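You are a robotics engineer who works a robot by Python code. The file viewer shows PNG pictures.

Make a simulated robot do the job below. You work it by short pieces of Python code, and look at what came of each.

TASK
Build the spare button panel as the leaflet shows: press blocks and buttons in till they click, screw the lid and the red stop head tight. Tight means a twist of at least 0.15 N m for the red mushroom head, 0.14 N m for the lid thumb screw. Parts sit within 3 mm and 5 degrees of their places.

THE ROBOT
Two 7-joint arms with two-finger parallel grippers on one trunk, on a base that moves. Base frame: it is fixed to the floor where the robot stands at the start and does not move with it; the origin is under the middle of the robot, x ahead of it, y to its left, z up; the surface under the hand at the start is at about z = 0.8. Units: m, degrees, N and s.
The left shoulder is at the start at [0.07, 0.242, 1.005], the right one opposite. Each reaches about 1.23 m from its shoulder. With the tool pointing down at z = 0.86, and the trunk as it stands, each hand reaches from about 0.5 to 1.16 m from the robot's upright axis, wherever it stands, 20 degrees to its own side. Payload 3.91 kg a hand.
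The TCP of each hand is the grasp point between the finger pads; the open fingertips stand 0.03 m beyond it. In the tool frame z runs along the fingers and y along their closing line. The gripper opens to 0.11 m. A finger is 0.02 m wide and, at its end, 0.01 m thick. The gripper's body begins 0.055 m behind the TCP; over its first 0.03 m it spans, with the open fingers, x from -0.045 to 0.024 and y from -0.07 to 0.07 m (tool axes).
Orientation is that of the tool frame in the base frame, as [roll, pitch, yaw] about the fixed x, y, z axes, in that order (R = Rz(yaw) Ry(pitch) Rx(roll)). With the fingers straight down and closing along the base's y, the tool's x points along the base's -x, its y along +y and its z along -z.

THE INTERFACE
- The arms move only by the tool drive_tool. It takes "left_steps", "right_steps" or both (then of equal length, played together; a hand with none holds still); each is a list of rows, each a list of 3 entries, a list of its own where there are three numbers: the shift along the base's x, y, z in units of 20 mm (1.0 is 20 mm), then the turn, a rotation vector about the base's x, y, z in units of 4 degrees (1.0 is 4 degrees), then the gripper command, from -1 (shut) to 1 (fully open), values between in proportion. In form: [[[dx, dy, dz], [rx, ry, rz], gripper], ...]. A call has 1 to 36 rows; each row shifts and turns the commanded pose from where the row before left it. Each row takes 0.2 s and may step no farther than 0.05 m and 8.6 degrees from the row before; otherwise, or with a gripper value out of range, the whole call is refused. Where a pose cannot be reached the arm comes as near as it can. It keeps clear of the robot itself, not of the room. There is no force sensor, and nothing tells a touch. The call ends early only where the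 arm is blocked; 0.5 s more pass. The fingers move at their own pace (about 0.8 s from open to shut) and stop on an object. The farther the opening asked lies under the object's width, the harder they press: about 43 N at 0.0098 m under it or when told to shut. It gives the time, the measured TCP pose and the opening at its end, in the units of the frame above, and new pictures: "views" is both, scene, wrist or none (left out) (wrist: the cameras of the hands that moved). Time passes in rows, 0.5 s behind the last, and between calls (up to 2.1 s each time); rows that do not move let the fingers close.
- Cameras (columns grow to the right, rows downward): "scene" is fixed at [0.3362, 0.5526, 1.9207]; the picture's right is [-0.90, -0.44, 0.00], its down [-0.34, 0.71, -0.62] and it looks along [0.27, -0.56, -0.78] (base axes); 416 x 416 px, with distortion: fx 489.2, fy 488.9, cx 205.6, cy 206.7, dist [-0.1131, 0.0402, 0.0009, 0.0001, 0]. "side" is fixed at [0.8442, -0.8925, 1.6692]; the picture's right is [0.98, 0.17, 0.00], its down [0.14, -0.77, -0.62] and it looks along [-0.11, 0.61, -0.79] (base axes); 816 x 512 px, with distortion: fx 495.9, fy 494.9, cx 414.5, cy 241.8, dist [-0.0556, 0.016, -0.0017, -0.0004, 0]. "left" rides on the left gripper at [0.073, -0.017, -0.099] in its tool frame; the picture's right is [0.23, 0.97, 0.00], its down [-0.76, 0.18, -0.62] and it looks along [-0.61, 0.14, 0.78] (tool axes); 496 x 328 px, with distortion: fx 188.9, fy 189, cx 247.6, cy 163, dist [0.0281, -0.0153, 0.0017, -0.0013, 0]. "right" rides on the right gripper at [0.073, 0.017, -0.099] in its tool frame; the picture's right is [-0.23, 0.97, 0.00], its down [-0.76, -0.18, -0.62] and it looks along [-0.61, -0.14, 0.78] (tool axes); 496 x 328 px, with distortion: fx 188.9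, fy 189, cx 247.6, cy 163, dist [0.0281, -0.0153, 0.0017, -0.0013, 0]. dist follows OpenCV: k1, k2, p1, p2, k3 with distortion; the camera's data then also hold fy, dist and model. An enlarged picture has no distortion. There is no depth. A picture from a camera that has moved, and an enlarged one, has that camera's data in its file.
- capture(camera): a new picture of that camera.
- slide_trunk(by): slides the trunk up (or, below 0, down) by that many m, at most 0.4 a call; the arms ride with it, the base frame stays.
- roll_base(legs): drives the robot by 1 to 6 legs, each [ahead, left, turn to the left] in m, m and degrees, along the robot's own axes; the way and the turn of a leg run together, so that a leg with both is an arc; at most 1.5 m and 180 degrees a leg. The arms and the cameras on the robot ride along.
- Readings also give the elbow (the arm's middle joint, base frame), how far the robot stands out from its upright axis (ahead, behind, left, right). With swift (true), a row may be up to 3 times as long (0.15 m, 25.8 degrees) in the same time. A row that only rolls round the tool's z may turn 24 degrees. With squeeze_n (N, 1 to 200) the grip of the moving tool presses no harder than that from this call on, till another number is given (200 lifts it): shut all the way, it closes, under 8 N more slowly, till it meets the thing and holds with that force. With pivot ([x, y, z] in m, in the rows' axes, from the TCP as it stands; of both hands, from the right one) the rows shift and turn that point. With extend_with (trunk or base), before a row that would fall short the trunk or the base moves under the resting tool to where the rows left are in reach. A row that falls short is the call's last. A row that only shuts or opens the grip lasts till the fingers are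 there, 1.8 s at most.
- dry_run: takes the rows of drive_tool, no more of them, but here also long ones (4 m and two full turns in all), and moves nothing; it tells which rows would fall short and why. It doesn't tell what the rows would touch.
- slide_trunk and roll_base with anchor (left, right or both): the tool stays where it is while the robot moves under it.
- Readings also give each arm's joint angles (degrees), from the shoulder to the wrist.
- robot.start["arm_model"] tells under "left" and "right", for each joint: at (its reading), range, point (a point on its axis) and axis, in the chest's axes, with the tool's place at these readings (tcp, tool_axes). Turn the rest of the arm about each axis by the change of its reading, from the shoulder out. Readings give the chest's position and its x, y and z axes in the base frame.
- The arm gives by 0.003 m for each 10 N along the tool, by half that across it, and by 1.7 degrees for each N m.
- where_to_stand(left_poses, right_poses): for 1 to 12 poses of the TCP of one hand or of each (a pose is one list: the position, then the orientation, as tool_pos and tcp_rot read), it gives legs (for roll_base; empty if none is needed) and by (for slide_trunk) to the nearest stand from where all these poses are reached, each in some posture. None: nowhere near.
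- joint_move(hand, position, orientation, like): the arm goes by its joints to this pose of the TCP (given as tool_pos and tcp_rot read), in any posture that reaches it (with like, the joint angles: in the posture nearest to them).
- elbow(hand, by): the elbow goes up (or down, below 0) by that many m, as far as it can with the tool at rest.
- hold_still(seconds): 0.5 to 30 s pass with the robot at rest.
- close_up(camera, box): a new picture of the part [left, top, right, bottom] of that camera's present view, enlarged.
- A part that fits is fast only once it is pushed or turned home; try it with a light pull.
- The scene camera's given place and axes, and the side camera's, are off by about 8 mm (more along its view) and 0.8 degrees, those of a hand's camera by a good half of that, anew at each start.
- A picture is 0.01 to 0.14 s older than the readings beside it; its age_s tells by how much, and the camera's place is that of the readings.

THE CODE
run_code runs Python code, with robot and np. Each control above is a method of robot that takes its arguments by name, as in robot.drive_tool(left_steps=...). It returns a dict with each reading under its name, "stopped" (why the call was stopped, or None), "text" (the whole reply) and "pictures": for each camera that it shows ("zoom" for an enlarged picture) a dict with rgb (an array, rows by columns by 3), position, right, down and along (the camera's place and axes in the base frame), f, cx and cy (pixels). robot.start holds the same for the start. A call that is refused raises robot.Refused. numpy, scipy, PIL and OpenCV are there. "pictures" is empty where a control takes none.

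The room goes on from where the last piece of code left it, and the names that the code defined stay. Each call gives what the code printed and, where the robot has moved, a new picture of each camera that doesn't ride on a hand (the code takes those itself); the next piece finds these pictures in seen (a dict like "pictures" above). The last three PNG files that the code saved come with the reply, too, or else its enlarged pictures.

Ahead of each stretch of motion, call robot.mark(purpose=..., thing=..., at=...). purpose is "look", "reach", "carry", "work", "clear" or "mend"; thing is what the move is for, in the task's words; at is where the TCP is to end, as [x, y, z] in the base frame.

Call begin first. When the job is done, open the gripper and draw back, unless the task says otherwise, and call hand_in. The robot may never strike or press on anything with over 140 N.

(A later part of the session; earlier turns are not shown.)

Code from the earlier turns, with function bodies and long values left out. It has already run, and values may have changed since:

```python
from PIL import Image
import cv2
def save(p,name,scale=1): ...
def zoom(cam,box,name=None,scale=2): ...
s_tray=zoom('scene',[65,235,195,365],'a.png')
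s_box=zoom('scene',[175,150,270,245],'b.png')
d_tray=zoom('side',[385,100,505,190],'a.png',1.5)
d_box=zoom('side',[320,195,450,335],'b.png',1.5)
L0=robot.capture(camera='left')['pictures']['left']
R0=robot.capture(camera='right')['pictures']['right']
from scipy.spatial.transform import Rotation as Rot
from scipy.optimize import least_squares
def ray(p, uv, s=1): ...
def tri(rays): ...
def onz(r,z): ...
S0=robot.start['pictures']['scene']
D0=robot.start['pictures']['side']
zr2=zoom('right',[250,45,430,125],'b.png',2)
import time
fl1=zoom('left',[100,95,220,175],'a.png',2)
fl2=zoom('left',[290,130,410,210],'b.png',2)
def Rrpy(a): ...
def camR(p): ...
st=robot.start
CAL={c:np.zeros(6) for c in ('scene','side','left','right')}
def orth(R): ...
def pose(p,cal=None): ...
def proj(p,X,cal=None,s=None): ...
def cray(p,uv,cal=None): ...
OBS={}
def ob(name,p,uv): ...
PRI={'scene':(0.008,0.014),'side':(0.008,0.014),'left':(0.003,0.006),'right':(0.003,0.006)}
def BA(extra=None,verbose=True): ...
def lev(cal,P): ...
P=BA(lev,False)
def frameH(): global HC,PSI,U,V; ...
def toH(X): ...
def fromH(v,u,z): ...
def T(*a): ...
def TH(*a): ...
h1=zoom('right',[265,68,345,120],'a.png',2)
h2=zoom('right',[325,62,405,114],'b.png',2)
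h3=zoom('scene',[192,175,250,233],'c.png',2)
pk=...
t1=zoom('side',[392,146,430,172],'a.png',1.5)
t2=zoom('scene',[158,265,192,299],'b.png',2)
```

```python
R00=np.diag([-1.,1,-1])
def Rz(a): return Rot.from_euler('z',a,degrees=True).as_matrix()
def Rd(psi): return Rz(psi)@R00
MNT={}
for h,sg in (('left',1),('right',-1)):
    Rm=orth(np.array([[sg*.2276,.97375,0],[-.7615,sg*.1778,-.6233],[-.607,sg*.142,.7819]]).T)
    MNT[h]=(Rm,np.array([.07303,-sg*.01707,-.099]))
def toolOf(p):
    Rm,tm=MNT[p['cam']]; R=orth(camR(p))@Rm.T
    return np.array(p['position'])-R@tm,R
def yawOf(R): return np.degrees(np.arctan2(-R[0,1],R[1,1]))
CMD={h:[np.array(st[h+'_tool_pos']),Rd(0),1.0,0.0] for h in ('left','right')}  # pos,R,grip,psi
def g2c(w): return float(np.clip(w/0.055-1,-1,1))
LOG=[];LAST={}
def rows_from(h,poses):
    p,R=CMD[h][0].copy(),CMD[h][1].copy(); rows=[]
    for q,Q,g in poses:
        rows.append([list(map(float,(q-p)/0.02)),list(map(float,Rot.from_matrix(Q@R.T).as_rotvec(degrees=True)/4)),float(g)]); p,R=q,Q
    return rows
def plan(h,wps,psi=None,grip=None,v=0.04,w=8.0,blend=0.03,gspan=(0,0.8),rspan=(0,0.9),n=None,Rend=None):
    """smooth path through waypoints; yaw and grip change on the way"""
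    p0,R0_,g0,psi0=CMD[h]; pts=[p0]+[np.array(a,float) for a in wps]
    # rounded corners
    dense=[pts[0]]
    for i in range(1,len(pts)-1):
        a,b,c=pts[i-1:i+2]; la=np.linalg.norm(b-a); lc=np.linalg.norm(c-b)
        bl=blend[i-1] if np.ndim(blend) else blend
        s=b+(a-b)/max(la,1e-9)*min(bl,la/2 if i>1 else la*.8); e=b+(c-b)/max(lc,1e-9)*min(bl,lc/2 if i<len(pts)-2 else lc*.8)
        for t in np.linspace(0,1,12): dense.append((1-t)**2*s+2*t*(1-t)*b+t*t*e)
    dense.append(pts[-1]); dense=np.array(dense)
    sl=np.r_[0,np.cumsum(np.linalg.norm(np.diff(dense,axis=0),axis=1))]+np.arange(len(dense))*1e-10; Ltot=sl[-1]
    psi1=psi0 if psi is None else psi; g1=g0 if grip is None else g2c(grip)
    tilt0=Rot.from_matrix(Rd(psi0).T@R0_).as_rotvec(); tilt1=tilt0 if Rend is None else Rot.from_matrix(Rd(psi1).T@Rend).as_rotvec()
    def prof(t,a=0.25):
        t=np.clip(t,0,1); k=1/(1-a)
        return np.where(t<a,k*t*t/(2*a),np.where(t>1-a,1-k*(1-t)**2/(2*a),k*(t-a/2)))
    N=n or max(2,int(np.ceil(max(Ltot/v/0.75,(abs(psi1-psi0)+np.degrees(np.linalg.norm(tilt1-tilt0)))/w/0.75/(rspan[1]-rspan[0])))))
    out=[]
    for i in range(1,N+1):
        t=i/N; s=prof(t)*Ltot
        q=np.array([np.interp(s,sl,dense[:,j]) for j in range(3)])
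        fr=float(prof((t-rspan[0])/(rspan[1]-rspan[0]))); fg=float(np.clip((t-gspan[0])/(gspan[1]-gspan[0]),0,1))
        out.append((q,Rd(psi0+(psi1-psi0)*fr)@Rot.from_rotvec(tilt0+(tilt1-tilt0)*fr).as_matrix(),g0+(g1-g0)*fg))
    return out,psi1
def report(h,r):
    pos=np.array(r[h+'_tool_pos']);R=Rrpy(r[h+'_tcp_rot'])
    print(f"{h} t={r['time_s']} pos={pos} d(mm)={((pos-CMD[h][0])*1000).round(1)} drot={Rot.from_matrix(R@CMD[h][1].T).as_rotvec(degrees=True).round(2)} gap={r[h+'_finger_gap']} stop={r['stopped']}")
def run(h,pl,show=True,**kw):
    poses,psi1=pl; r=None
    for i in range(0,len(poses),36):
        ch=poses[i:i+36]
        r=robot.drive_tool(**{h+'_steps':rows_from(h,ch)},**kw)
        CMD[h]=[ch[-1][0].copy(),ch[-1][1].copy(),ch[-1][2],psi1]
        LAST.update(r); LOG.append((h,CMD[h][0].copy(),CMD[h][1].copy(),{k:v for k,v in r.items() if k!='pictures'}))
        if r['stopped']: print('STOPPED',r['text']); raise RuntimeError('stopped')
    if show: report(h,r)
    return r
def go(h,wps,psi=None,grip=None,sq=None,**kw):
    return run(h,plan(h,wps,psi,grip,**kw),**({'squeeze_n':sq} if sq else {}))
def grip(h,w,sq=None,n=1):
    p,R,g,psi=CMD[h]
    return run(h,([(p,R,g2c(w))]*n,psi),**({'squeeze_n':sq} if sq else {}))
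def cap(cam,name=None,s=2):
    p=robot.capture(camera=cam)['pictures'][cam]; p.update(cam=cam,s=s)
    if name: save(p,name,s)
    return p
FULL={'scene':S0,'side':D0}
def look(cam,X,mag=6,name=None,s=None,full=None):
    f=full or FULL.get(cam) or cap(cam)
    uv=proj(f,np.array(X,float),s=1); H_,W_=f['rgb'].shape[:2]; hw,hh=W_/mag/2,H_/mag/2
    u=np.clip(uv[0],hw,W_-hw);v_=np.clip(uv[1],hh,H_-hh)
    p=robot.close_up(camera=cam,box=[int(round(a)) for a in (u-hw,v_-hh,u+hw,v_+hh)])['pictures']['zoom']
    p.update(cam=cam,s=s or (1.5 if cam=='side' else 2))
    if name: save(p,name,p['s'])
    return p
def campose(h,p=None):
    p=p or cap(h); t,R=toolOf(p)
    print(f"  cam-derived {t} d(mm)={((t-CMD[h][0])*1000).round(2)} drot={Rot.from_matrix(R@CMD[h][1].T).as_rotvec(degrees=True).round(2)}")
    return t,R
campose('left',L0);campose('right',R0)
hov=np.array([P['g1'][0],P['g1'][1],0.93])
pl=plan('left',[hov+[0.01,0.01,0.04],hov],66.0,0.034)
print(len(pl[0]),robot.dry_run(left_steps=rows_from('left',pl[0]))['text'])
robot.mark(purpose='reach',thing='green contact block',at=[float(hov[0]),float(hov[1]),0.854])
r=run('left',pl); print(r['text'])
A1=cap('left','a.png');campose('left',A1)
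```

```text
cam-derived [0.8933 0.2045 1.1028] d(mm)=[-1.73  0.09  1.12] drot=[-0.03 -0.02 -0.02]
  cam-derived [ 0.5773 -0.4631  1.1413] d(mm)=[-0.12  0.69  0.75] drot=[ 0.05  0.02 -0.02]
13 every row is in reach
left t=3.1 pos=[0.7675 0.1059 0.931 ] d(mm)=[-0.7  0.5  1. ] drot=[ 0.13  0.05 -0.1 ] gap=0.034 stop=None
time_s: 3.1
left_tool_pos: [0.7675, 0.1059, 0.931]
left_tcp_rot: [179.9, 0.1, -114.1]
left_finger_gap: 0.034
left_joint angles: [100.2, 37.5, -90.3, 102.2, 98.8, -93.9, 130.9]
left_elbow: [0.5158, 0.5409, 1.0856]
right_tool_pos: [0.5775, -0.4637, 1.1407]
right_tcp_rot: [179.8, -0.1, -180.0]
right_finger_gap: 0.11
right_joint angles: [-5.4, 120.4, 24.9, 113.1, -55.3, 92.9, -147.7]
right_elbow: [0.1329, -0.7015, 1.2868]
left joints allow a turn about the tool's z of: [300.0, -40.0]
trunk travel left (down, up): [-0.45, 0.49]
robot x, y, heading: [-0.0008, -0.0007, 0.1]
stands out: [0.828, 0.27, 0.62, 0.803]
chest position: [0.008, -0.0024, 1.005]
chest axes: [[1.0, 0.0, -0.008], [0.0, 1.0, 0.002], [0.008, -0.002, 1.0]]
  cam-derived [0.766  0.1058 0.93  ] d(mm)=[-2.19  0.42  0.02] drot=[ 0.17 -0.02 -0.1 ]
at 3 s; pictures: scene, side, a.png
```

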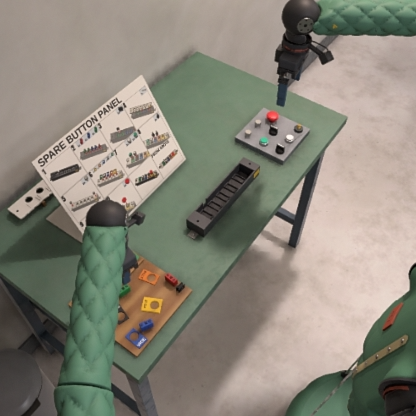

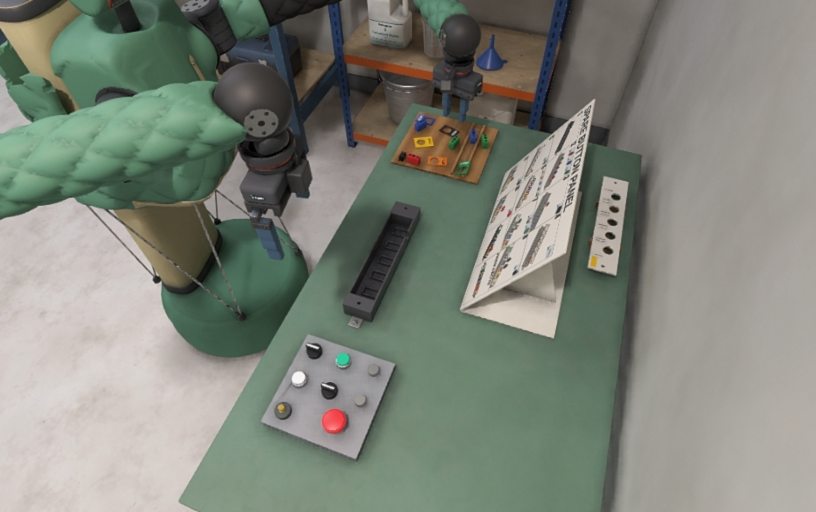

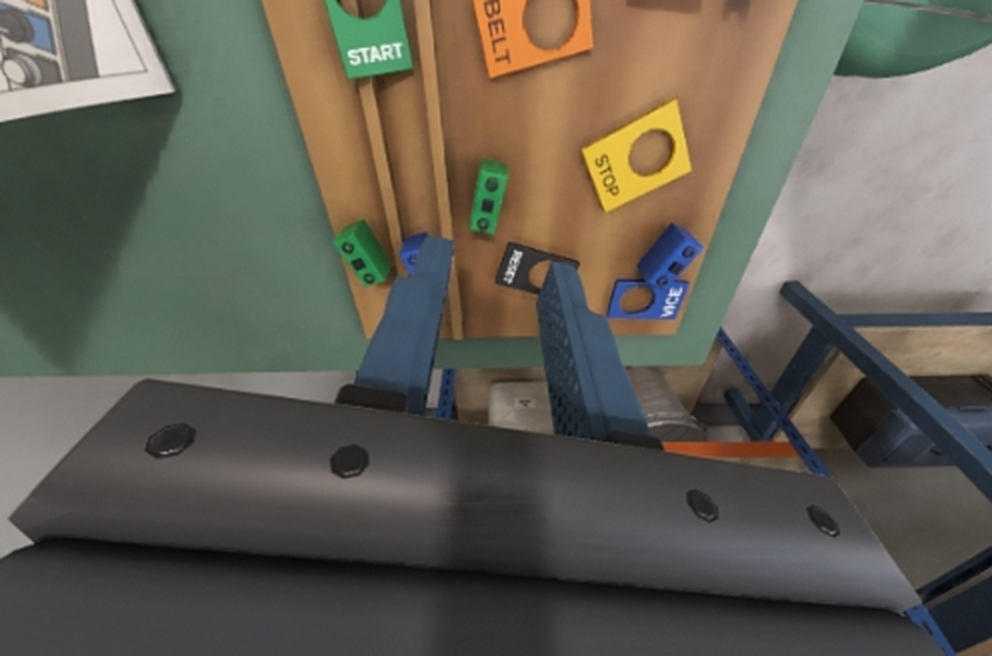

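```python
def mark_pts(p,names,name,PP=None):
    im=Image.fromarray(np.asarray(p['rgb']).astype(np.uint8)); im=np.array(im.resize((int(im.width*p['s']),int(im.height*p['s'])),Image.LANCZOS))
    for k in names:
        uv=proj(p,(PP or P)[k]); 
        if 0<=uv[0]<im.shape[1] and 0<=uv[1]<im.shape[0]: print(k,uv.round(1),end='; ')
    print()
    Image.fromarray(im).save(name)
a1=look('left',P['g1']+[0,0.012,0],4,'a.png',full=A1)
a2=look('left',P['g2']+[0.0,0.02,0],5,'b.png',full=A1)
a3=look('left',P['b1']+[0,0.025,0],5,'c.png',full=A1)
for p,n in ((a1,'a.png'),(a2,'b.png'),(a3,'c.png')): mark_pts(p,P.keys(),n)
```

```text
g1 [479.4 237.6]; b2 [216.3 512.1]; g1_a [461.7 306.9]; g1_b [496.7 154.6]; g2_b [ 12.8 519.7]; b2_a [187.  447.4]; b2_b [246.3 564.2]; 
tray4 [463.6 543.4]; g2 [426.2 185.2]; b2 [729.8 243.1]; g2_a [376.3 103.3]; g2_b [477.5 252.4]; b2_a [693.5 162.9]; b2_b [767.  307.6]; 
tray3 [513.6 469. ]; b1 [519.2 153.6]; b1_a [453.8 216.2]; b1_b [580.1  75.3];
at 3 s; pictures: a.png, b.png, c.png
```

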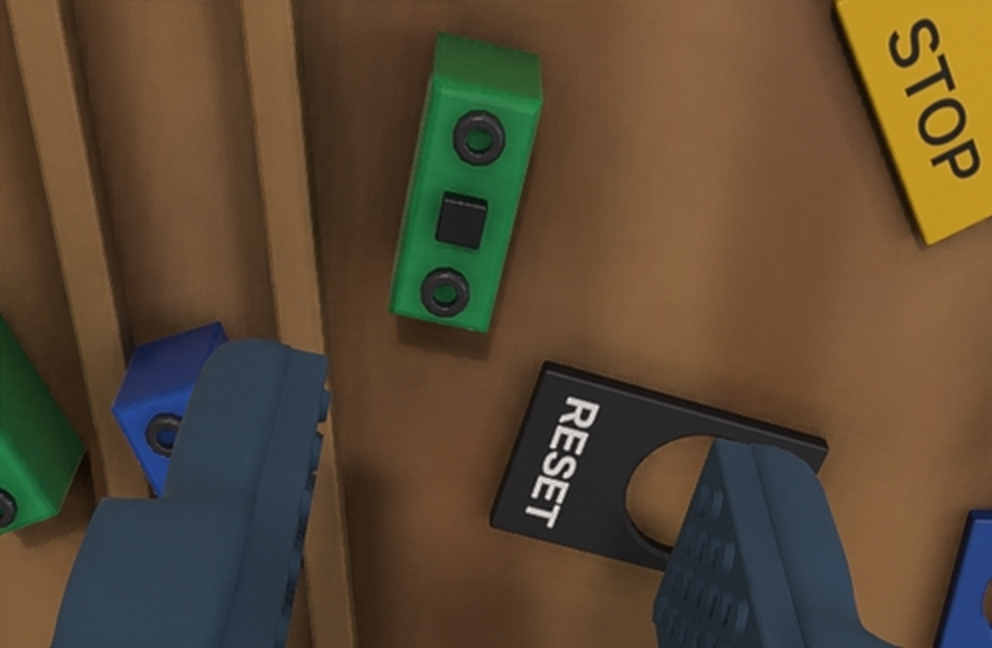

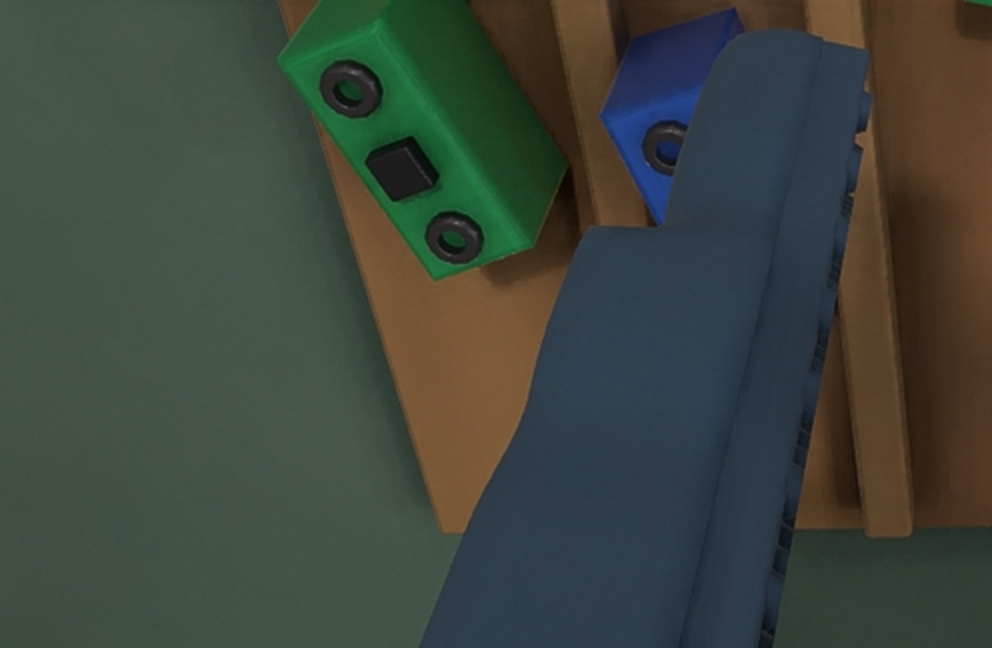

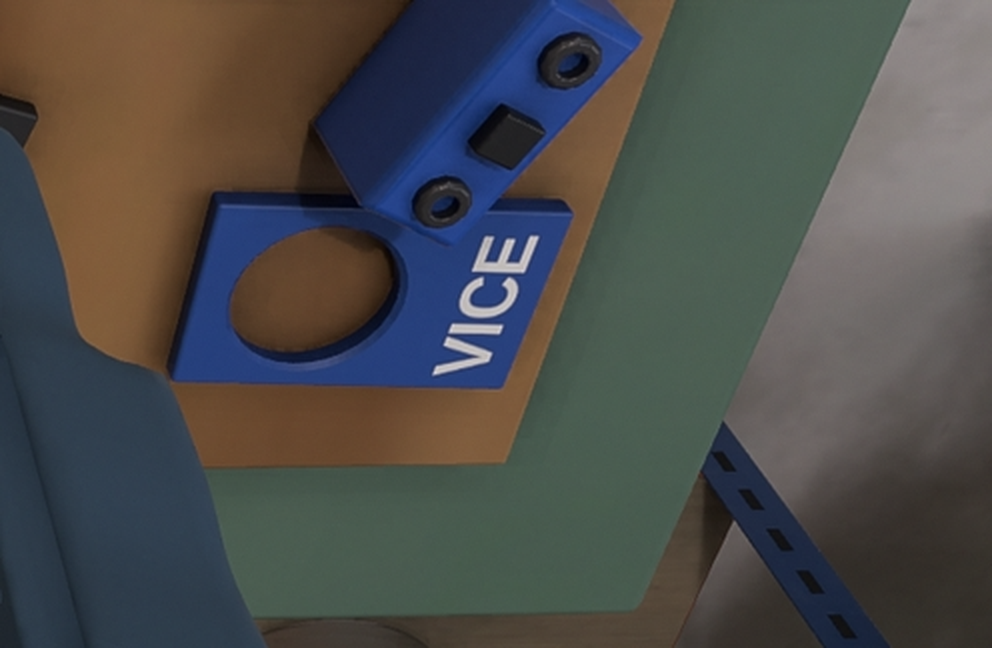

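```python
for k,uv in dict(g1=(462,225),g1_a=(444,293),g1_b=(478,139),b2_a=(169,436)).items(): ob(k,a1,uv)
OBS['b2_a'].pop()
for k,uv in dict(g2=(398,171),g2_a=(350,89),g2_b=(454,238),tray4=(443,532)).items(): ob(k,a2,uv)
for k,uv in dict(b1=(508,141),b1_a=(442,202),b1_b=(570,62),tray3=(506,462)).items(): ob(k,a3,uv)
FOBS=[(fl1,(576,106),-1,1,.1098),(fl1,(581,312),-1,-1,.1098),(fl2,(289,86),1,1,.1098),(fl2,(198,248),1,-1,.1098),
      (a1,(328,355),-1,1,.034),(a1,(718,440),1,1,.034),(a1,(653,615),1,-1,.034),(a2,(869,50),-1,1,.034),
      (zr2,(429,439),1,1,.11),(zr2,(426,580),1,-1,.11),(h1,(784,471),1,1,.11),(h2,(43,542),1,1,.11)]
SH={}
def shot(p): return (p['cam'],)+tuple(np.round(p['position'],4)) if p['cam'] in MNT else None
def pose(p,cal=None,sh=None):
    c=(cal or CAL)[p['cam']]
    if '_R' not in p:
        p['_R']=orth(camR(p)); p['_k']=shot(p)
        if p['_k']: p['_t']=toolOf(p)[0]
    if '_k' not in p:
        p['_k']=shot(p)
        if p['_k']: p['_t']=toolOf(p)[0]
    R=p['_R']; Rc=R@cv2.Rodrigues(c[3:])[0]; o=np.array(p['position'])+R@c[:3]
    e=(cal['SH'] if cal and 'SH' in cal else SH).get(p['_k'])
    if e is not None:
        E=cv2.Rodrigues(e[3:])[0]; Rc=E@Rc; o=p['_t']+E@(o-p['_t'])+e[:3]
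    return Rc,o
def tool(p,cal=None):
    t,R=toolOf(p); e=(cal['SH'] if cal and 'SH' in cal else SH).get(shot(p))
    if e is not None: return t+e[:3],cv2.Rodrigues(e[3:])[0]@R
    return t,R
FP=np.array([0.01,0.03,0.0005])
SHS=(0.0005,0.0015)
def BA(extra=lev,verbose=True):
    global FP
    names=[k for k in OBS if len(OBS[k])>1]; cams=list(CAL)
    shots=sorted({shot(p) for k in names for p,_ in OBS[k]}-{None})
    x0=np.concatenate([CAL[c] for c in cams]+[FP]+[SH.get(s,np.zeros(6)) for s in shots]+[tri([cray(p,uv) for p,uv in OBS[k]])[0] for k in names])
    n0=27+6*len(shots)
    def un(x):
        cal={c:x[6*i:6*i+6] for i,c in enumerate(cams)}; cal['SH']=dict(zip(shots,x[27:n0].reshape(-1,6)))
        return cal,x[24:27],dict(zip(names,x[n0:].reshape(-1,3)))
    byp={}
    for k in names:
        for p,uv in OBS[k]: byp.setdefault(id(p),[p,[],[]]); byp[id(p)][1].append(k); byp[id(p)][2].append(uv)
    fT=[toolOf(a[0]) for a in FOBS]
    def f(x):
        cal,fp,PP=un(x); r=[]
        for p,ks,uvs in byp.values(): r.append(((proj(p,np.array([PP[k] for k in ks]),cal)-np.array(uvs))/p.get('sig',1.2)).ravel())
        c0=dict(cal);c0['SH']={}
        for (p,uv,sy,sx,gap),(t,R) in zip(FOBS,fT): r.append((proj(p,t+R@np.array([sx*fp[0],sy*(gap/2+fp[2]),fp[1]]),c0)-uv)/2.5)
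        r.append((fp-[0.01,0.03,0.0005])/0.0005)
        for c in cams: r.append(cal[c][:3]/PRI[c][0]); r.append(cal[c][3:]/PRI[c][1])
        for e in cal['SH'].values(): r.append(e[:3]/SHS[0]); r.append(e[3:]/SHS[1])
        if extra: r.append(extra(cal,PP))
        return np.concatenate(r)
    s=least_squares(f,x0,loss='soft_l1',f_scale=2.5,x_scale=0.001); cal,FP,PP=un(s.x)
    SH.update(cal.pop('SH')); CAL.update(cal); P.update(PP); frameH()
    if verbose:
        print('cost',s.cost,'FP',FP*1000)
        for c in cams: print(c,(cal[c][:3]*1000).round(2),np.degrees(cal[c][3:]).round(2))
        for k in shots: print(k[0],np.array(k[1:]),(SH[k][:3]*1000).round(2),np.degrees(SH[k][3:]).round(2))
        for k in names:
            e=[round(float(np.linalg.norm(proj(p,P[k])-uv)),1) for p,uv in OBS[k]]
            if max(e)>3: print('big',k,e)
        print('fing',[ (proj(p,tool(p)[0]+tool(p)[1]@np.array([sx*FP[0],sy*(gap/2+FP[2]),FP[1]]))-uv).round(0).tolist() for p,uv,sy,sx,gap in FOBS])
        print('HC',HC,PSI)
t=time.time();BA();print(time.time()-t)
print(P['g1'],P['tray1'])
```

```text
cost 32.29737939058671 FP [ 9.9859 29.8096  1.0194]
scene [ 1.89 -2.93 -0.86] [-0.36  0.36 -0.3 ]
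side [ -3.3    1.51 -11.19] [-0.08  0.02 -0.09]
left [-0.34 -3.03  6.67] [-0.26 -0.18 -0.03]
right [-1.53  0.62  4.08] [ 0.13 -0.32 -0.52]
left [0.7517 0.0319 1.0288] [-0.02 -0.12 -0.1 ] [-0.01 -0.01  0.  ]
left [0.8202 0.1875 1.2018] [0.03 0.02 0.05] [-0.01 -0.03 -0.  ]
right [ 0.5043 -0.4461  1.2403] [0.01 0.13 0.01] [-0.02  0.02  0.01]
fing [[1.0, 0.0], [0.0, 1.0], [1.0, 0.0], [-2.0, 3.0], [-0.0, 1.0], [-0.0, -1.0], [1.0, -3.0], [-1.0, -0.0], [2.0, -0.0], [0.0, -1.0], [0.0, -1.0], [-2.0, 1.0]]
HC [ 0.6706 -0.2916  0.8399] -9.736098871674766
9.245943784713745
[0.7709 0.1055 0.8333] [ 0.8445 -0.019   0.8076]
at 3 s; pictures: none, as the robot has not moved
```

```python
CMD['left'][0]=CMD['left'][0]+[-0.002,0.0003,0.0004]
ZT=P['tray1'][2]
def blk(k):
    d=P[k+'_a']-P[k+'_b']; c=(P[k]+P[k+'_a']+P[k+'_b'])/3
    return c,np.degrees(np.arctan2(d[1],d[0]))
c,th=blk('g1');print(c,th)
GZ=ZT+0.011+0.0298
go('left',[[c[0],c[1],0.89],[c[0],c[1],GZ]],th,0.028,v=0.03)
grip('left',0)
B1=cap('left');campose('left',B1)
b1_=look('left',P['g1'],4,'a.png',full=B1)
mark_pts(b1_,['g1','g1_a','g1_b'],'a.png')
```

```text
[0.771  0.1052 0.8326] 66.04984575731888
left t=5.0 pos=[0.7704 0.1061 0.8509] d(mm)=[-0.6  0.9  2.5] drot=[ 0.17  0.14 -0.05] gap=0.0283 stop=None
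left t=5.7 pos=[0.7709 0.106  0.8505] d(mm)=[-0.1  0.8  2.1] drot=[0.3  0.19 0.15] gap=0.0129 stop=None
  cam-derived [0.7702 0.1048 0.8507] d(mm)=[-0.8  -0.42  2.3 ] drot=[ 0.3   0.23 -0.11]
g1 [493.7 327.3]; g1_a [466.1 408.6]; g1_b [519.2 216.2];
at 6 s; pictures: scene, side, a.png
```

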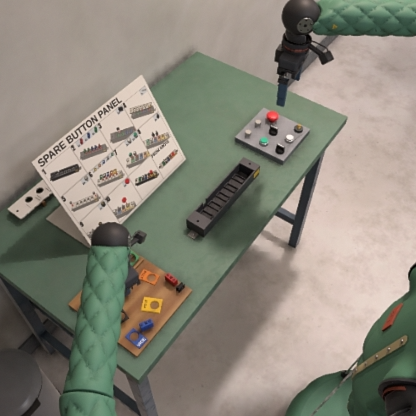

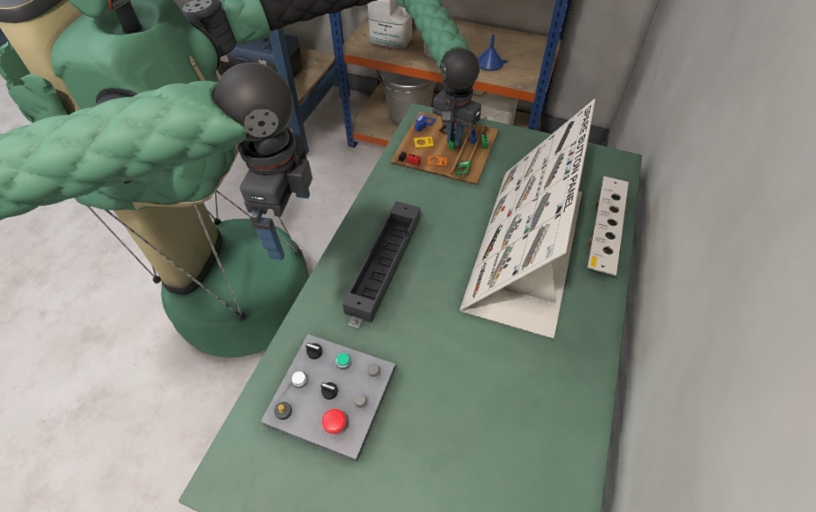

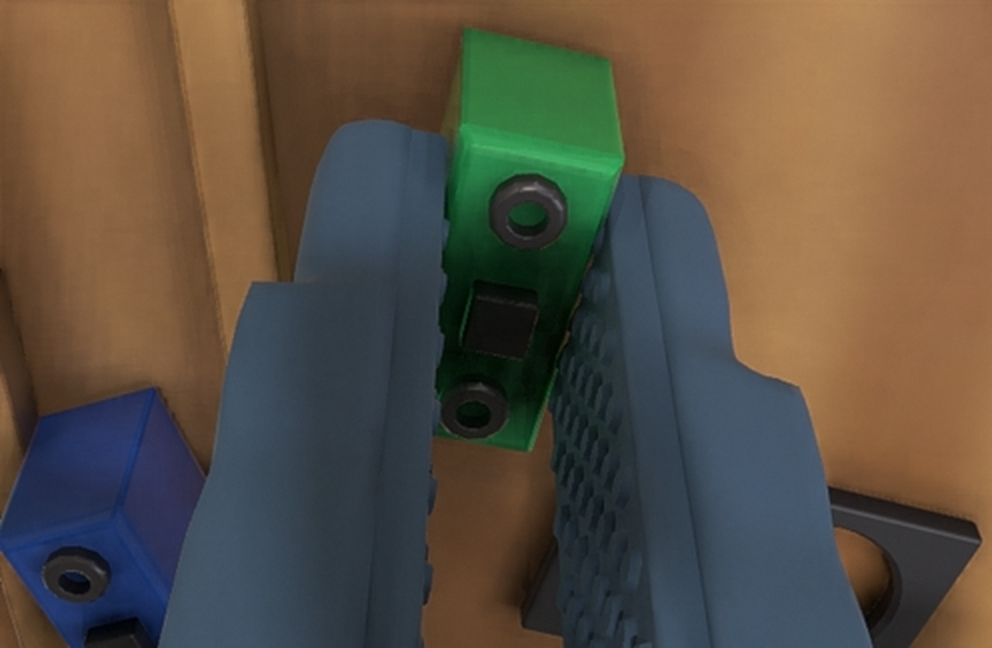

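```python
def inhand(p,uv,zw):
    t,R=tool(p); X=onz(cray(p,uv),zw); return R.T@(X-t)*1000
print(P['g1'][2],P['g1_a'][2],P['g1_b'][2])
for uv,z in (((528,211),P['g1_b'][2]),((474,409),P['g1_a'][2]),((500,329),P['g1'][2])): print(inhand(b1_,uv,z))
PU=[84.3,42.2,0.4,-41.4,-85.2];PV=6.2
tgt=fromH(PV,PU[1],0); 
robot.mark(purpose='carry',thing='green contact block',at=[float(tgt[0]),float(tgt[1]),0.85])
p0=CMD['left'][0]
go('left',[[p0[0],p0[1],0.925],[tgt[0],tgt[1],0.925],[tgt[0],tgt[1],0.893]],PSI,rspan=(0.15,0.85),blend=[0.04,0.03])
C1=cap('left','a.png');campose('left',C1)
c1=look('left',fromH(0,42,-10),3,'b.png',full=C1)
```

```text
0.8332629847108811 0.8322799077031531 0.8323352938385445
[10.564  -0.1805 18.3562]
[-10.8527  -0.0192  18.4777]
[-0.96    0.1227 17.4653]
left t=9.7 pos=[ 0.6855 -0.2517  0.8951] d(mm)=[ 1.7 -0.7  2.1] drot=[-0.18  0.13  0.34] gap=0.0129 stop=None
  cam-derived [ 0.6822 -0.2516  0.8949] d(mm)=[-1.59 -0.52  1.86] drot=[-0.13  0.25  0.22]
at 10 s; pictures: scene, side, a.png, b.png
```

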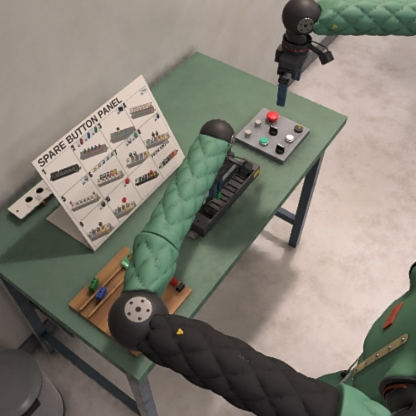

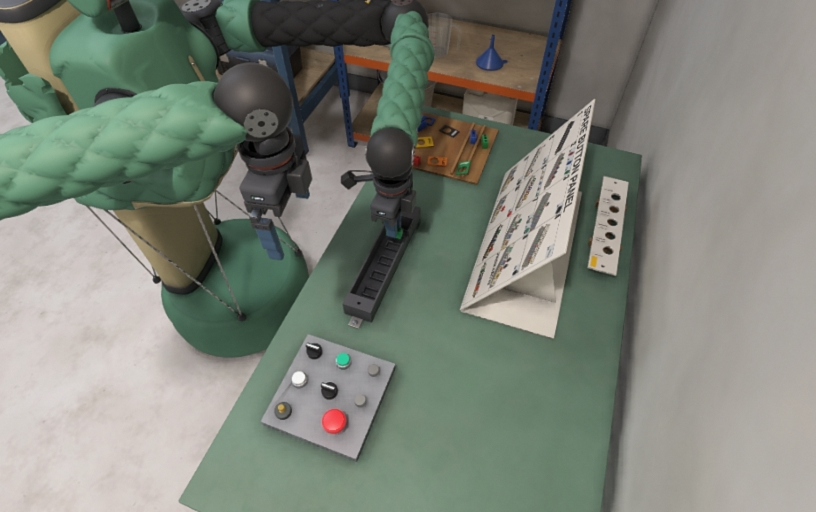

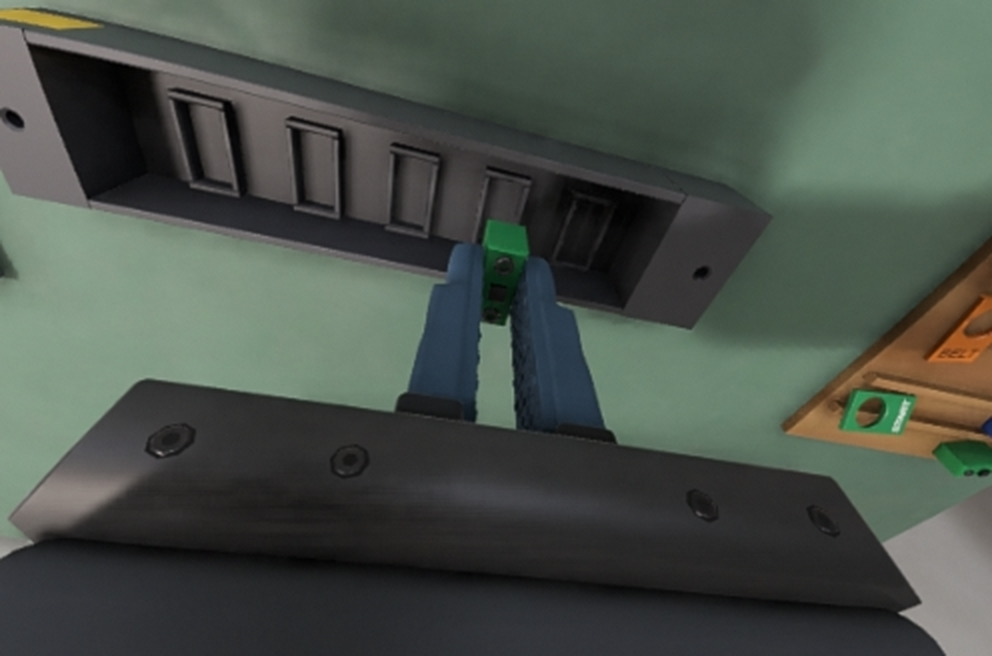

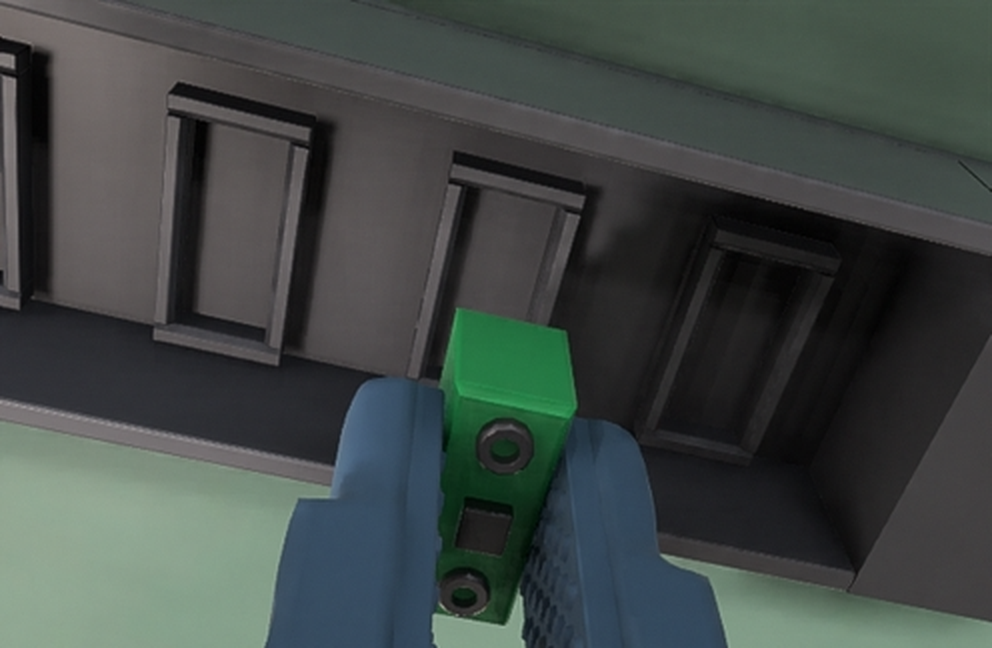

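```python
c2=look('left',fromH(0,125,0),4,'a.png',full=C1)
c3=look('left',fromH(0,-105,-10),3,'b.png',full=C1)
c4=look('left',P['tray1']+[0,0.04,0],4,'c.png',full=C1)
for p,n in ((c2,'a.png'),(c3,'b.png'),(c4,'c.png')): mark_pts(p,P.keys(),n)
```

```text
holeL [561.1 339.4]; cLfar [526.7 556. ]; cLnear [836.  121.5]; 
holeR [ 96.2 303.9]; cRfar [107.3 511. ]; 
tray1 [290. 310.];
at 10 s; pictures: a.png, b.png, c.png
```

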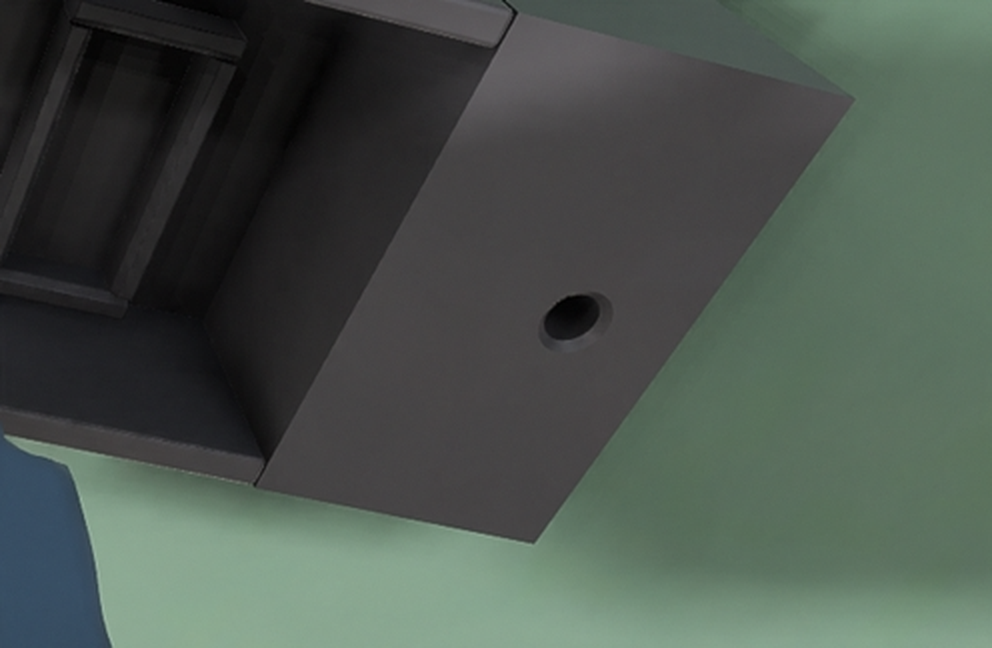

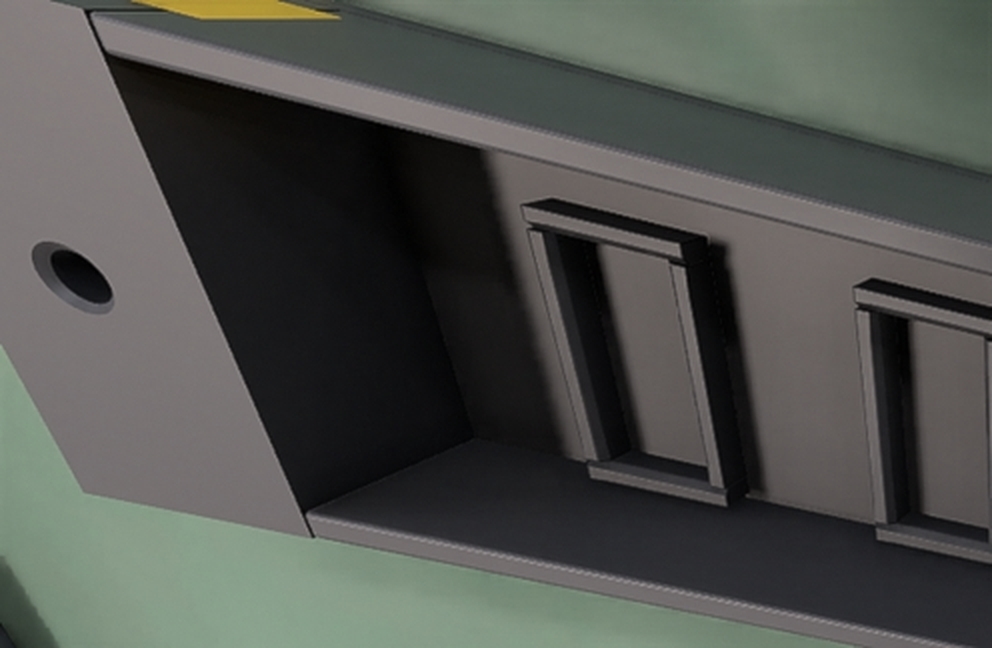

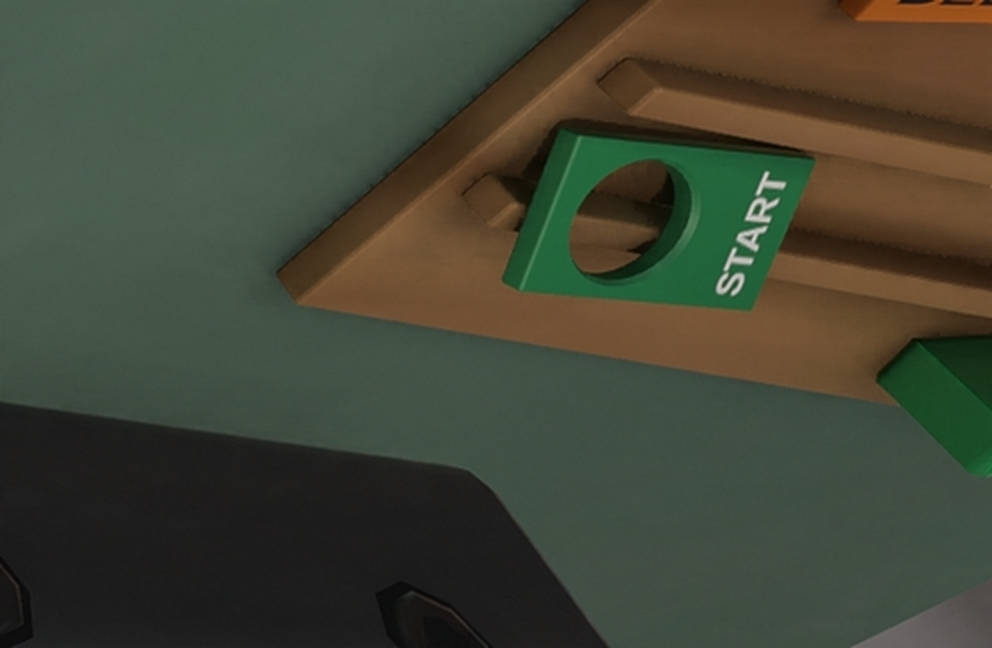

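```python
for k,uv in dict(holeL=(575,322),cLfar=(535,544),cLnear=(855,98)).items(): ob(k,c2,uv)
for k,uv in dict(holeR=(73,277),cRfar=(83,492)).items(): ob(k,c3,uv)
ob('tray1',c4,(298,304))
for k,v in pk.items():
    if k.startswith('p'):
        for p,uv in v: ob(k,p,uv)
h3['sig']=2.5
ob('p1 near+',h2,(746,196));ob('p1 far+',h2,(667,424));ob('p5 far-',h1,(328,408))
for k,uv in {'p3 near-':(169,93),'p3 near+':(312,126),'p3 far-':(153,340),'p3 far+':(278,365),'p2 near-':(452,164),'p2 near+':(585,196),'p1 near-':(718,230),'p1 near+':(839,260),'p1 far-':(637,445),'p1 far+':(751,465)}.items(): ob(k,c1,uv)
for k,uv in {'p5 near-':(521,205),'p5 near+':(680,244),'p5 far-':(591,478),'p5 far+':(728,506),'p4 near-':(854,286),'p4 far-':(877,541)}.items(): ob(k,c3,uv)
SHS=(0.0008,0.0015)
BA()
for k in sorted(P):
    if k[0]=='p' or k[0] in 'ch': print(k,toH(P[k]).round(1))
```

```text
cost 58.94640995692505 FP [ 9.9877 29.8481  0.9639]
scene [ 0.5  -3.81 -3.58] [-0.41  0.48 -0.19]
side [ -7.33   0.82 -12.87] [-0.12  0.15  0.02]
left [-0.15 -3.19  6.86] [-0.3  -0.26  0.02]
right [-1.64  1.68  3.45] [ 0.52 -0.46 -0.47]
left [ 0.6078 -0.2561  0.9942] [ 0.98 -0.04 -0.46] [-0.   -0.03 -0.01]
left [0.7517 0.0319 1.0288] [-0.44 -0.19  0.05] [-0.01  0.01 -0.02]
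left [0.8202 0.1875 1.2018] [-0.31  0.05  0.24] [-0.   -0.01 -0.01]
right [ 0.5043 -0.4461  1.2403] [-0.1   0.27  0.03] [-0.02  0.04  0.  ]
big p2 far- [3.3, 0.6]
big p3 far- [4.9, 0.6, 0.4]
big p3 near+ [4.7, 1.5, 2.1]
big p4 far- [5.0, 0.2, 0.6]
big p4 near+ [4.0, 0.7]
big p5 near+ [4.5, 0.2, 0.5]
fing [[0.0, 1.0], [0.0, 1.0], [1.0, -1.0], [-1.0, 3.0], [-0.0, 1.0], [-1.0, -2.0], [1.0, -4.0], [-1.0, -0.0], [2.0, 0.0], [1.0, -1.0], [0.0, -1.0], [-2.0, 1.0]]
HC [ 0.6687 -0.2916  0.8398] -9.888700462160147
cLfar [ 29.9 146.3  -0. ]
cLnear [-30. 146.   0.]
cRfar [  29.8 -145.8    0.2]
cRnear [ -30.2 -146.    -0.1]
holeL [  0.  133.1   0. ]
holeR [   0.  -133.1   -0. ]
p1 far+ [ 25.2  95.  -27.3]
p1 far- [ 25.1  73.6 -26. ]
p1 near+ [-13.   94.2 -27.2]
p1 near- [-13.2  74.  -27.4]
p2 far+ [ 25.2  52.7 -26.6]
p2 far- [ 25.2  31.8 -26.5]
p2 near+ [-13.   52.6 -27.6]
p2 near- [-13.3  31.9 -27.3]
p3 far+ [ 25.4  10.5 -26.9]
p3 far- [ 25.4 -10.1 -26.6]
p3 near+ [-13.2  10.7 -27.4]
p3 near- [-13.1 -10.1 -27.5]
p4 far+ [ 25.4 -31.4 -26.8]
p4 far- [ 25.6 -52.2 -26.8]
p4 near+ [-12.9 -31.4 -27.5]
p4 near- [-13.3 -52.1 -27.2]
p5 far+ [ 25.4 -75.5 -27.1]
p5 far- [ 25.6 -96.2 -27. ]
p5 near+ [-13.2 -75.4 -26.8]
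p5 near- [-13.1 -96.4 -27.4]
at 10 s; pictures: none, as the robot has not moved
```

```python
from scipy.ndimage import map_coordinates, gaussian_filter
PU=[84.2,42.2,0.2,-41.8,-85.8];PV=6.1;ZT=np.mean([P['tray%d'%i][2] for i in (1,2,3,4)])
def seg(a,b,step=2.0):
    a=np.array(a,float);b=np.array(b,float);L=np.linalg.norm(b-a);n=max(2,int(L/step)); t=(np.arange(n)+0.5)/n
    return np.c_[a+np.outer(t,b-a),np.tile((b-a)/L,(n,1))]
def circ(c,r,n=24,a0=0,a1=360):
    t=np.radians(a0+(a1-a0)*(np.arange(n)+0.5)/n)
    return np.c_[c[0]+r*np.cos(t),c[1]+r*np.sin(t),np.full(n,c[2]),-np.sin(t),np.cos(t),np.zeros(n)]
def MH(): return np.array([V,U,[0,0,1.]]).T
def H2W(E): return np.c_[HC+E[:,:3]@MH().T/1000,E[:,3:]@MH().T]
def fimg(p):
    if '_f' not in p: p['_f']=np.sqrt(np.asarray(p['rgb'],float)/255+0.02)
    return p['_f']
def prj2(p,E,cal=None):
    uv=proj(p,E[:,:3],cal,1); t=proj(p,E[:,:3]+1e-4*E[:,3:],cal,1)-uv; t/=np.linalg.norm(t,axis=1)[:,None]+1e-12
    return uv,t,np.c_[-t[:,1],t[:,0]]
def profiles(p,uv,t,n,w,st=0.25):
    o=np.arange(-w-1,w+1+1e-6,st); im=fimg(p); pr=0
    for a in (-1.5,0,1.5):
        q=uv[:,None,:]+o[None,:,None]*n[:,None,:]+a*t[:,None,:]
        pr=pr+np.stack([map_coordinates(im[...,c],[q[...,1],q[...,0]],order=1,mode='nearest') for c in range(3)],-1)/3
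    k=int(round(0.75/st)); g=np.linalg.norm(pr[:,2*k:]-pr[:,:-2*k],axis=2)
    return o[k:-k],gaussian_filter(g,(0,1.0))
def boxhit(o,X,lo,hi):
    d=X-o; d[np.abs(d)<1e-12]=1e-12; t0=(lo-o)/d;t1=(hi-o)/d
    a=np.minimum(t0,t1).max(1); b=np.maximum(t0,t1).min(1); return (a<b)&(a<0.995)&(b>0)
def visible(p,E,gap=None,held=None,wboxes=()):
    uv=proj(p,E[:,:3],None,1); H_,W_=p['rgb'].shape[:2]; R,o=pose(p)
    ok=(uv[:,0]>4)&(uv[:,0]<W_-5)&(uv[:,1]>4)&(uv[:,1]<H_-5)&((E[:,:3]-o)@R[:,2]>0.01)
    if p['cam'] in MNT and gap is not None:
        t,Rt=tool(p); X=(E[:,:3]-t)@Rt*1000; oo=(o-t)@Rt*1000; g=gap*500
        bs=[([-13,g-1,-60],[13,g+13,32]),([-13,-g-13,-60],[13,-g+1,32]),([-14,g-1,-60],[14,g+20,9]),([-14,-g-20,-60],[14,-g+1,9]),([-45,-72,-120],[27,72,-53])]
        if held is not None: bs.append(held)
        for lo,hi in bs: ok&=~boxhit(oo,X,np.array(lo,float),np.array(hi,float))
    if len(wboxes):
        X=(E[:,:3]-HC)@MH()*1000; oo=(o-HC)@MH()*1000
        for lo,hi in wboxes: ok&=~boxhit(oo,X,np.array(lo,float),np.array(hi,float))
    return ok
def find(p,E,w,cal=None,thr=0.012):
    uv,t,n=prj2(p,E,cal); o,g=profiles(p,uv,t,n,w)
    gw=g*np.exp(-0.5*(o/(w*1.2))**2); i=gw.argmax(1); ar=np.arange(len(i))
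    for _ in range(4):
        ip=np.clip(i+1,0,len(o)-1);im=np.clip(i-1,0,len(o)-1); i=np.where(g[ar,ip]>g[ar,i],ip,np.where(g[ar,im]>g[ar,i],im,i))
    ok=(i>0)&(i<len(o)-1)&(g[ar,i]>thr); i=np.clip(i,1,len(o)-2)
    a,b,c=g[ar,i-1],g[ar,i],g[ar,i+1]; d=o[i]+0.25*np.clip(0.5*(a-c)/np.minimum(a-2*b+c,-1e-9),-1,1)
    return ok,uv+n*d[:,None],n,np.clip(b/0.06,0.3,1)
def overlay(p,E,name,col=(255,0,255),pts=None):
    s=p['s'];im=Image.fromarray(np.asarray(p['rgb']).astype(np.uint8)); im=np.array(im.resize((int(im.width*s),int(im.height*s)),Image.LANCZOS))
    for e,c in (E if isinstance(E,list) else [(E,col)]):
        if len(e)==0: continue
        for u,v in np.atleast_2d(proj(p,e[:,:3])): 
            if abs(u)<5000 and abs(v)<5000: cv2.circle(im,(int(u*16),int(v*16)),18,c,-1,cv2.LINE_AA,4)
    Image.fromarray(im).save(name)
def locate(ps,E,gap=None,held=None,wboxes=(),rng=4,verbose=True):
    k=shot(ps[0]); SH[k]=np.zeros(6)
    Es=[E[visible(p,E,gap,held,wboxes)] for p in ps]
    best=(-1,None); G=[]
    for p,e in zip(ps,Es):
        if len(e)<2: continue
        uv,t,n=prj2(p,e); J=np.stack([((proj(p,e[:,:3]-d,None,1)-uv)*n).sum(1) for d in np.eye(3)*0.001],1)
        w=float(np.ceil(np.abs(J).sum(1).max()*rng))+1; o,g=profiles(p,uv,t,n,w,0.5); G.append((J,o,np.minimum(gaussian_filter(g,(0,1.5)),0.06)))
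    ax=np.arange(-rng,rng+.01,0.33); D=np.stack(np.meshgrid(ax,ax,ax[np.abs(ax)<=3]),-1).reshape(-1,3); sc=np.zeros(len(D))
    for J,o,g in G:
        i=np.clip(np.round((D@J.T-o[0])/0.5).astype(int),0,len(o)-1); sc+=g[np.arange(len(J))[None,:],i].sum(1)
    SH[k]=np.r_[D[sc.argmax()]/1000,0,0,0]
    for w in (2.5,1.5,1.5):
        M=[(p,e)+find(p,e,w) for p,e in zip(ps,Es) if len(e)>1]
        def f(x):
            cal=dict(CAL);cal['SH']={k:x}
            return np.concatenate([(((proj(p,e[:,:3],cal,1)-q)*n).sum(1)*wt)[ok]/1.0 for p,e,ok,q,n,wt in M]+[x[:3]/0.002,x[3:]/0.001])
        s=least_squares(f,SH[k],loss='cauchy',f_scale=0.5,x_scale=0.001); SH[k]=s.x
    r=s.fun[:-6]
    if verbose: print(f'  locate n={len(r)}/{sum(map(len,Es))} med={np.median(np.abs(r)):.2f}px shift={(SH[k][:3]*1000).round(2)} rot={np.degrees(SH[k][3:]).round(2)}')
    return Es
def housingE(pockets=range(5)):
    e=[seg((30,-146,0),(30,53,0),3),seg((30,73,0),(30,146,0),3),seg((-30,-146,0),(-30,146,0),3),seg((-30,146,0),(30,146,0)),seg((-30,-146,0),(30,-146,0)),
       seg((-26,107.9,0),(26,107.9,0)),seg((-26,-117.1,0),(26,-117.1,0)),circ((0,133.1,0),3.75,12),circ((0,-133.1,0),3.75,12)]
    for i in pockets:
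        u=PU[i]; e+=[seg((-13.1,u-10,-27.2),(-13.1,u+10,-27.2)),seg((25.3,u-10,-27),(25.3,u+10,-27)),seg((-8,u-10.4,-27.1),(22,u-10.4,-27.1)),seg((-8,u+10.4,-27.1),(22,u+10.4,-27.1))]
    return H2W(np.vstack(e))
for uv in [(258,484),(516,12)]: print(toH(onz(cray(c2,uv),HC[2])))
for uv in [(314,537),(84,12)]: print(toH(onz(cray(c3,uv),HC[2])))
for uv in [(538,340),(612,303)]: print(toH(onz(cray(c2,uv),HC[2])))
BLKBOX=([-18,-9,15],[18,9,45])
print('BA',SH[shot(c1)]*1000)
Es=locate([c1,c2,c3],housingE(),0.013,BLKBOX)
overlay(c1,Es[0],'a.png');overlay(c3,Es[2],'b.png')
c,th=blk('g1');Rb=Rz(th)
for uv,z in [((438,32),0),((540,54),0),((428,79),23),((542,99),23),((488,332),23.5),((389,311),23.5)]: print(Rb.T@(onz(cray(a1,uv),ZT+z/1000)-[c[0],c[1],ZT])*1000)
print((P['g1']-ZT)[2],(P['g1_a']-ZT)[2],np.linalg.norm(P['g1_a']-P['g1_b']))
```

```text
[ 29.4144 108.471    0.    ]
[-29.8624 108.0373   0.    ]
[  29.8466 -117.7013    0.    ]
[ -29.5979 -117.9438    0.    ]
[  3.1226 130.4581   0.    ]
[ -3.0965 135.8363   0.    ]
BA [ 0.9783 -0.0395 -0.4572 -0.0827 -0.5638 -0.0882]
  locate n=510/547 med=0.40px shift=[ 0.47 -0.04 -0.62] rot=[-0.05 -0.47 -0.04]
[-15.137   -6.9388   0.    ]
[-15.4766   7.1985   0.    ]
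[-15.7387  -7.5894  23.    ]
[-16.5668   6.664   23.    ]
[15.0085  6.9809 23.5   ]
[15.0439 -6.7675 23.5   ]
0.02565241130497542 0.024690623202377693 0.02091552738564092
at 10 s; pictures: a.png, b.png
```

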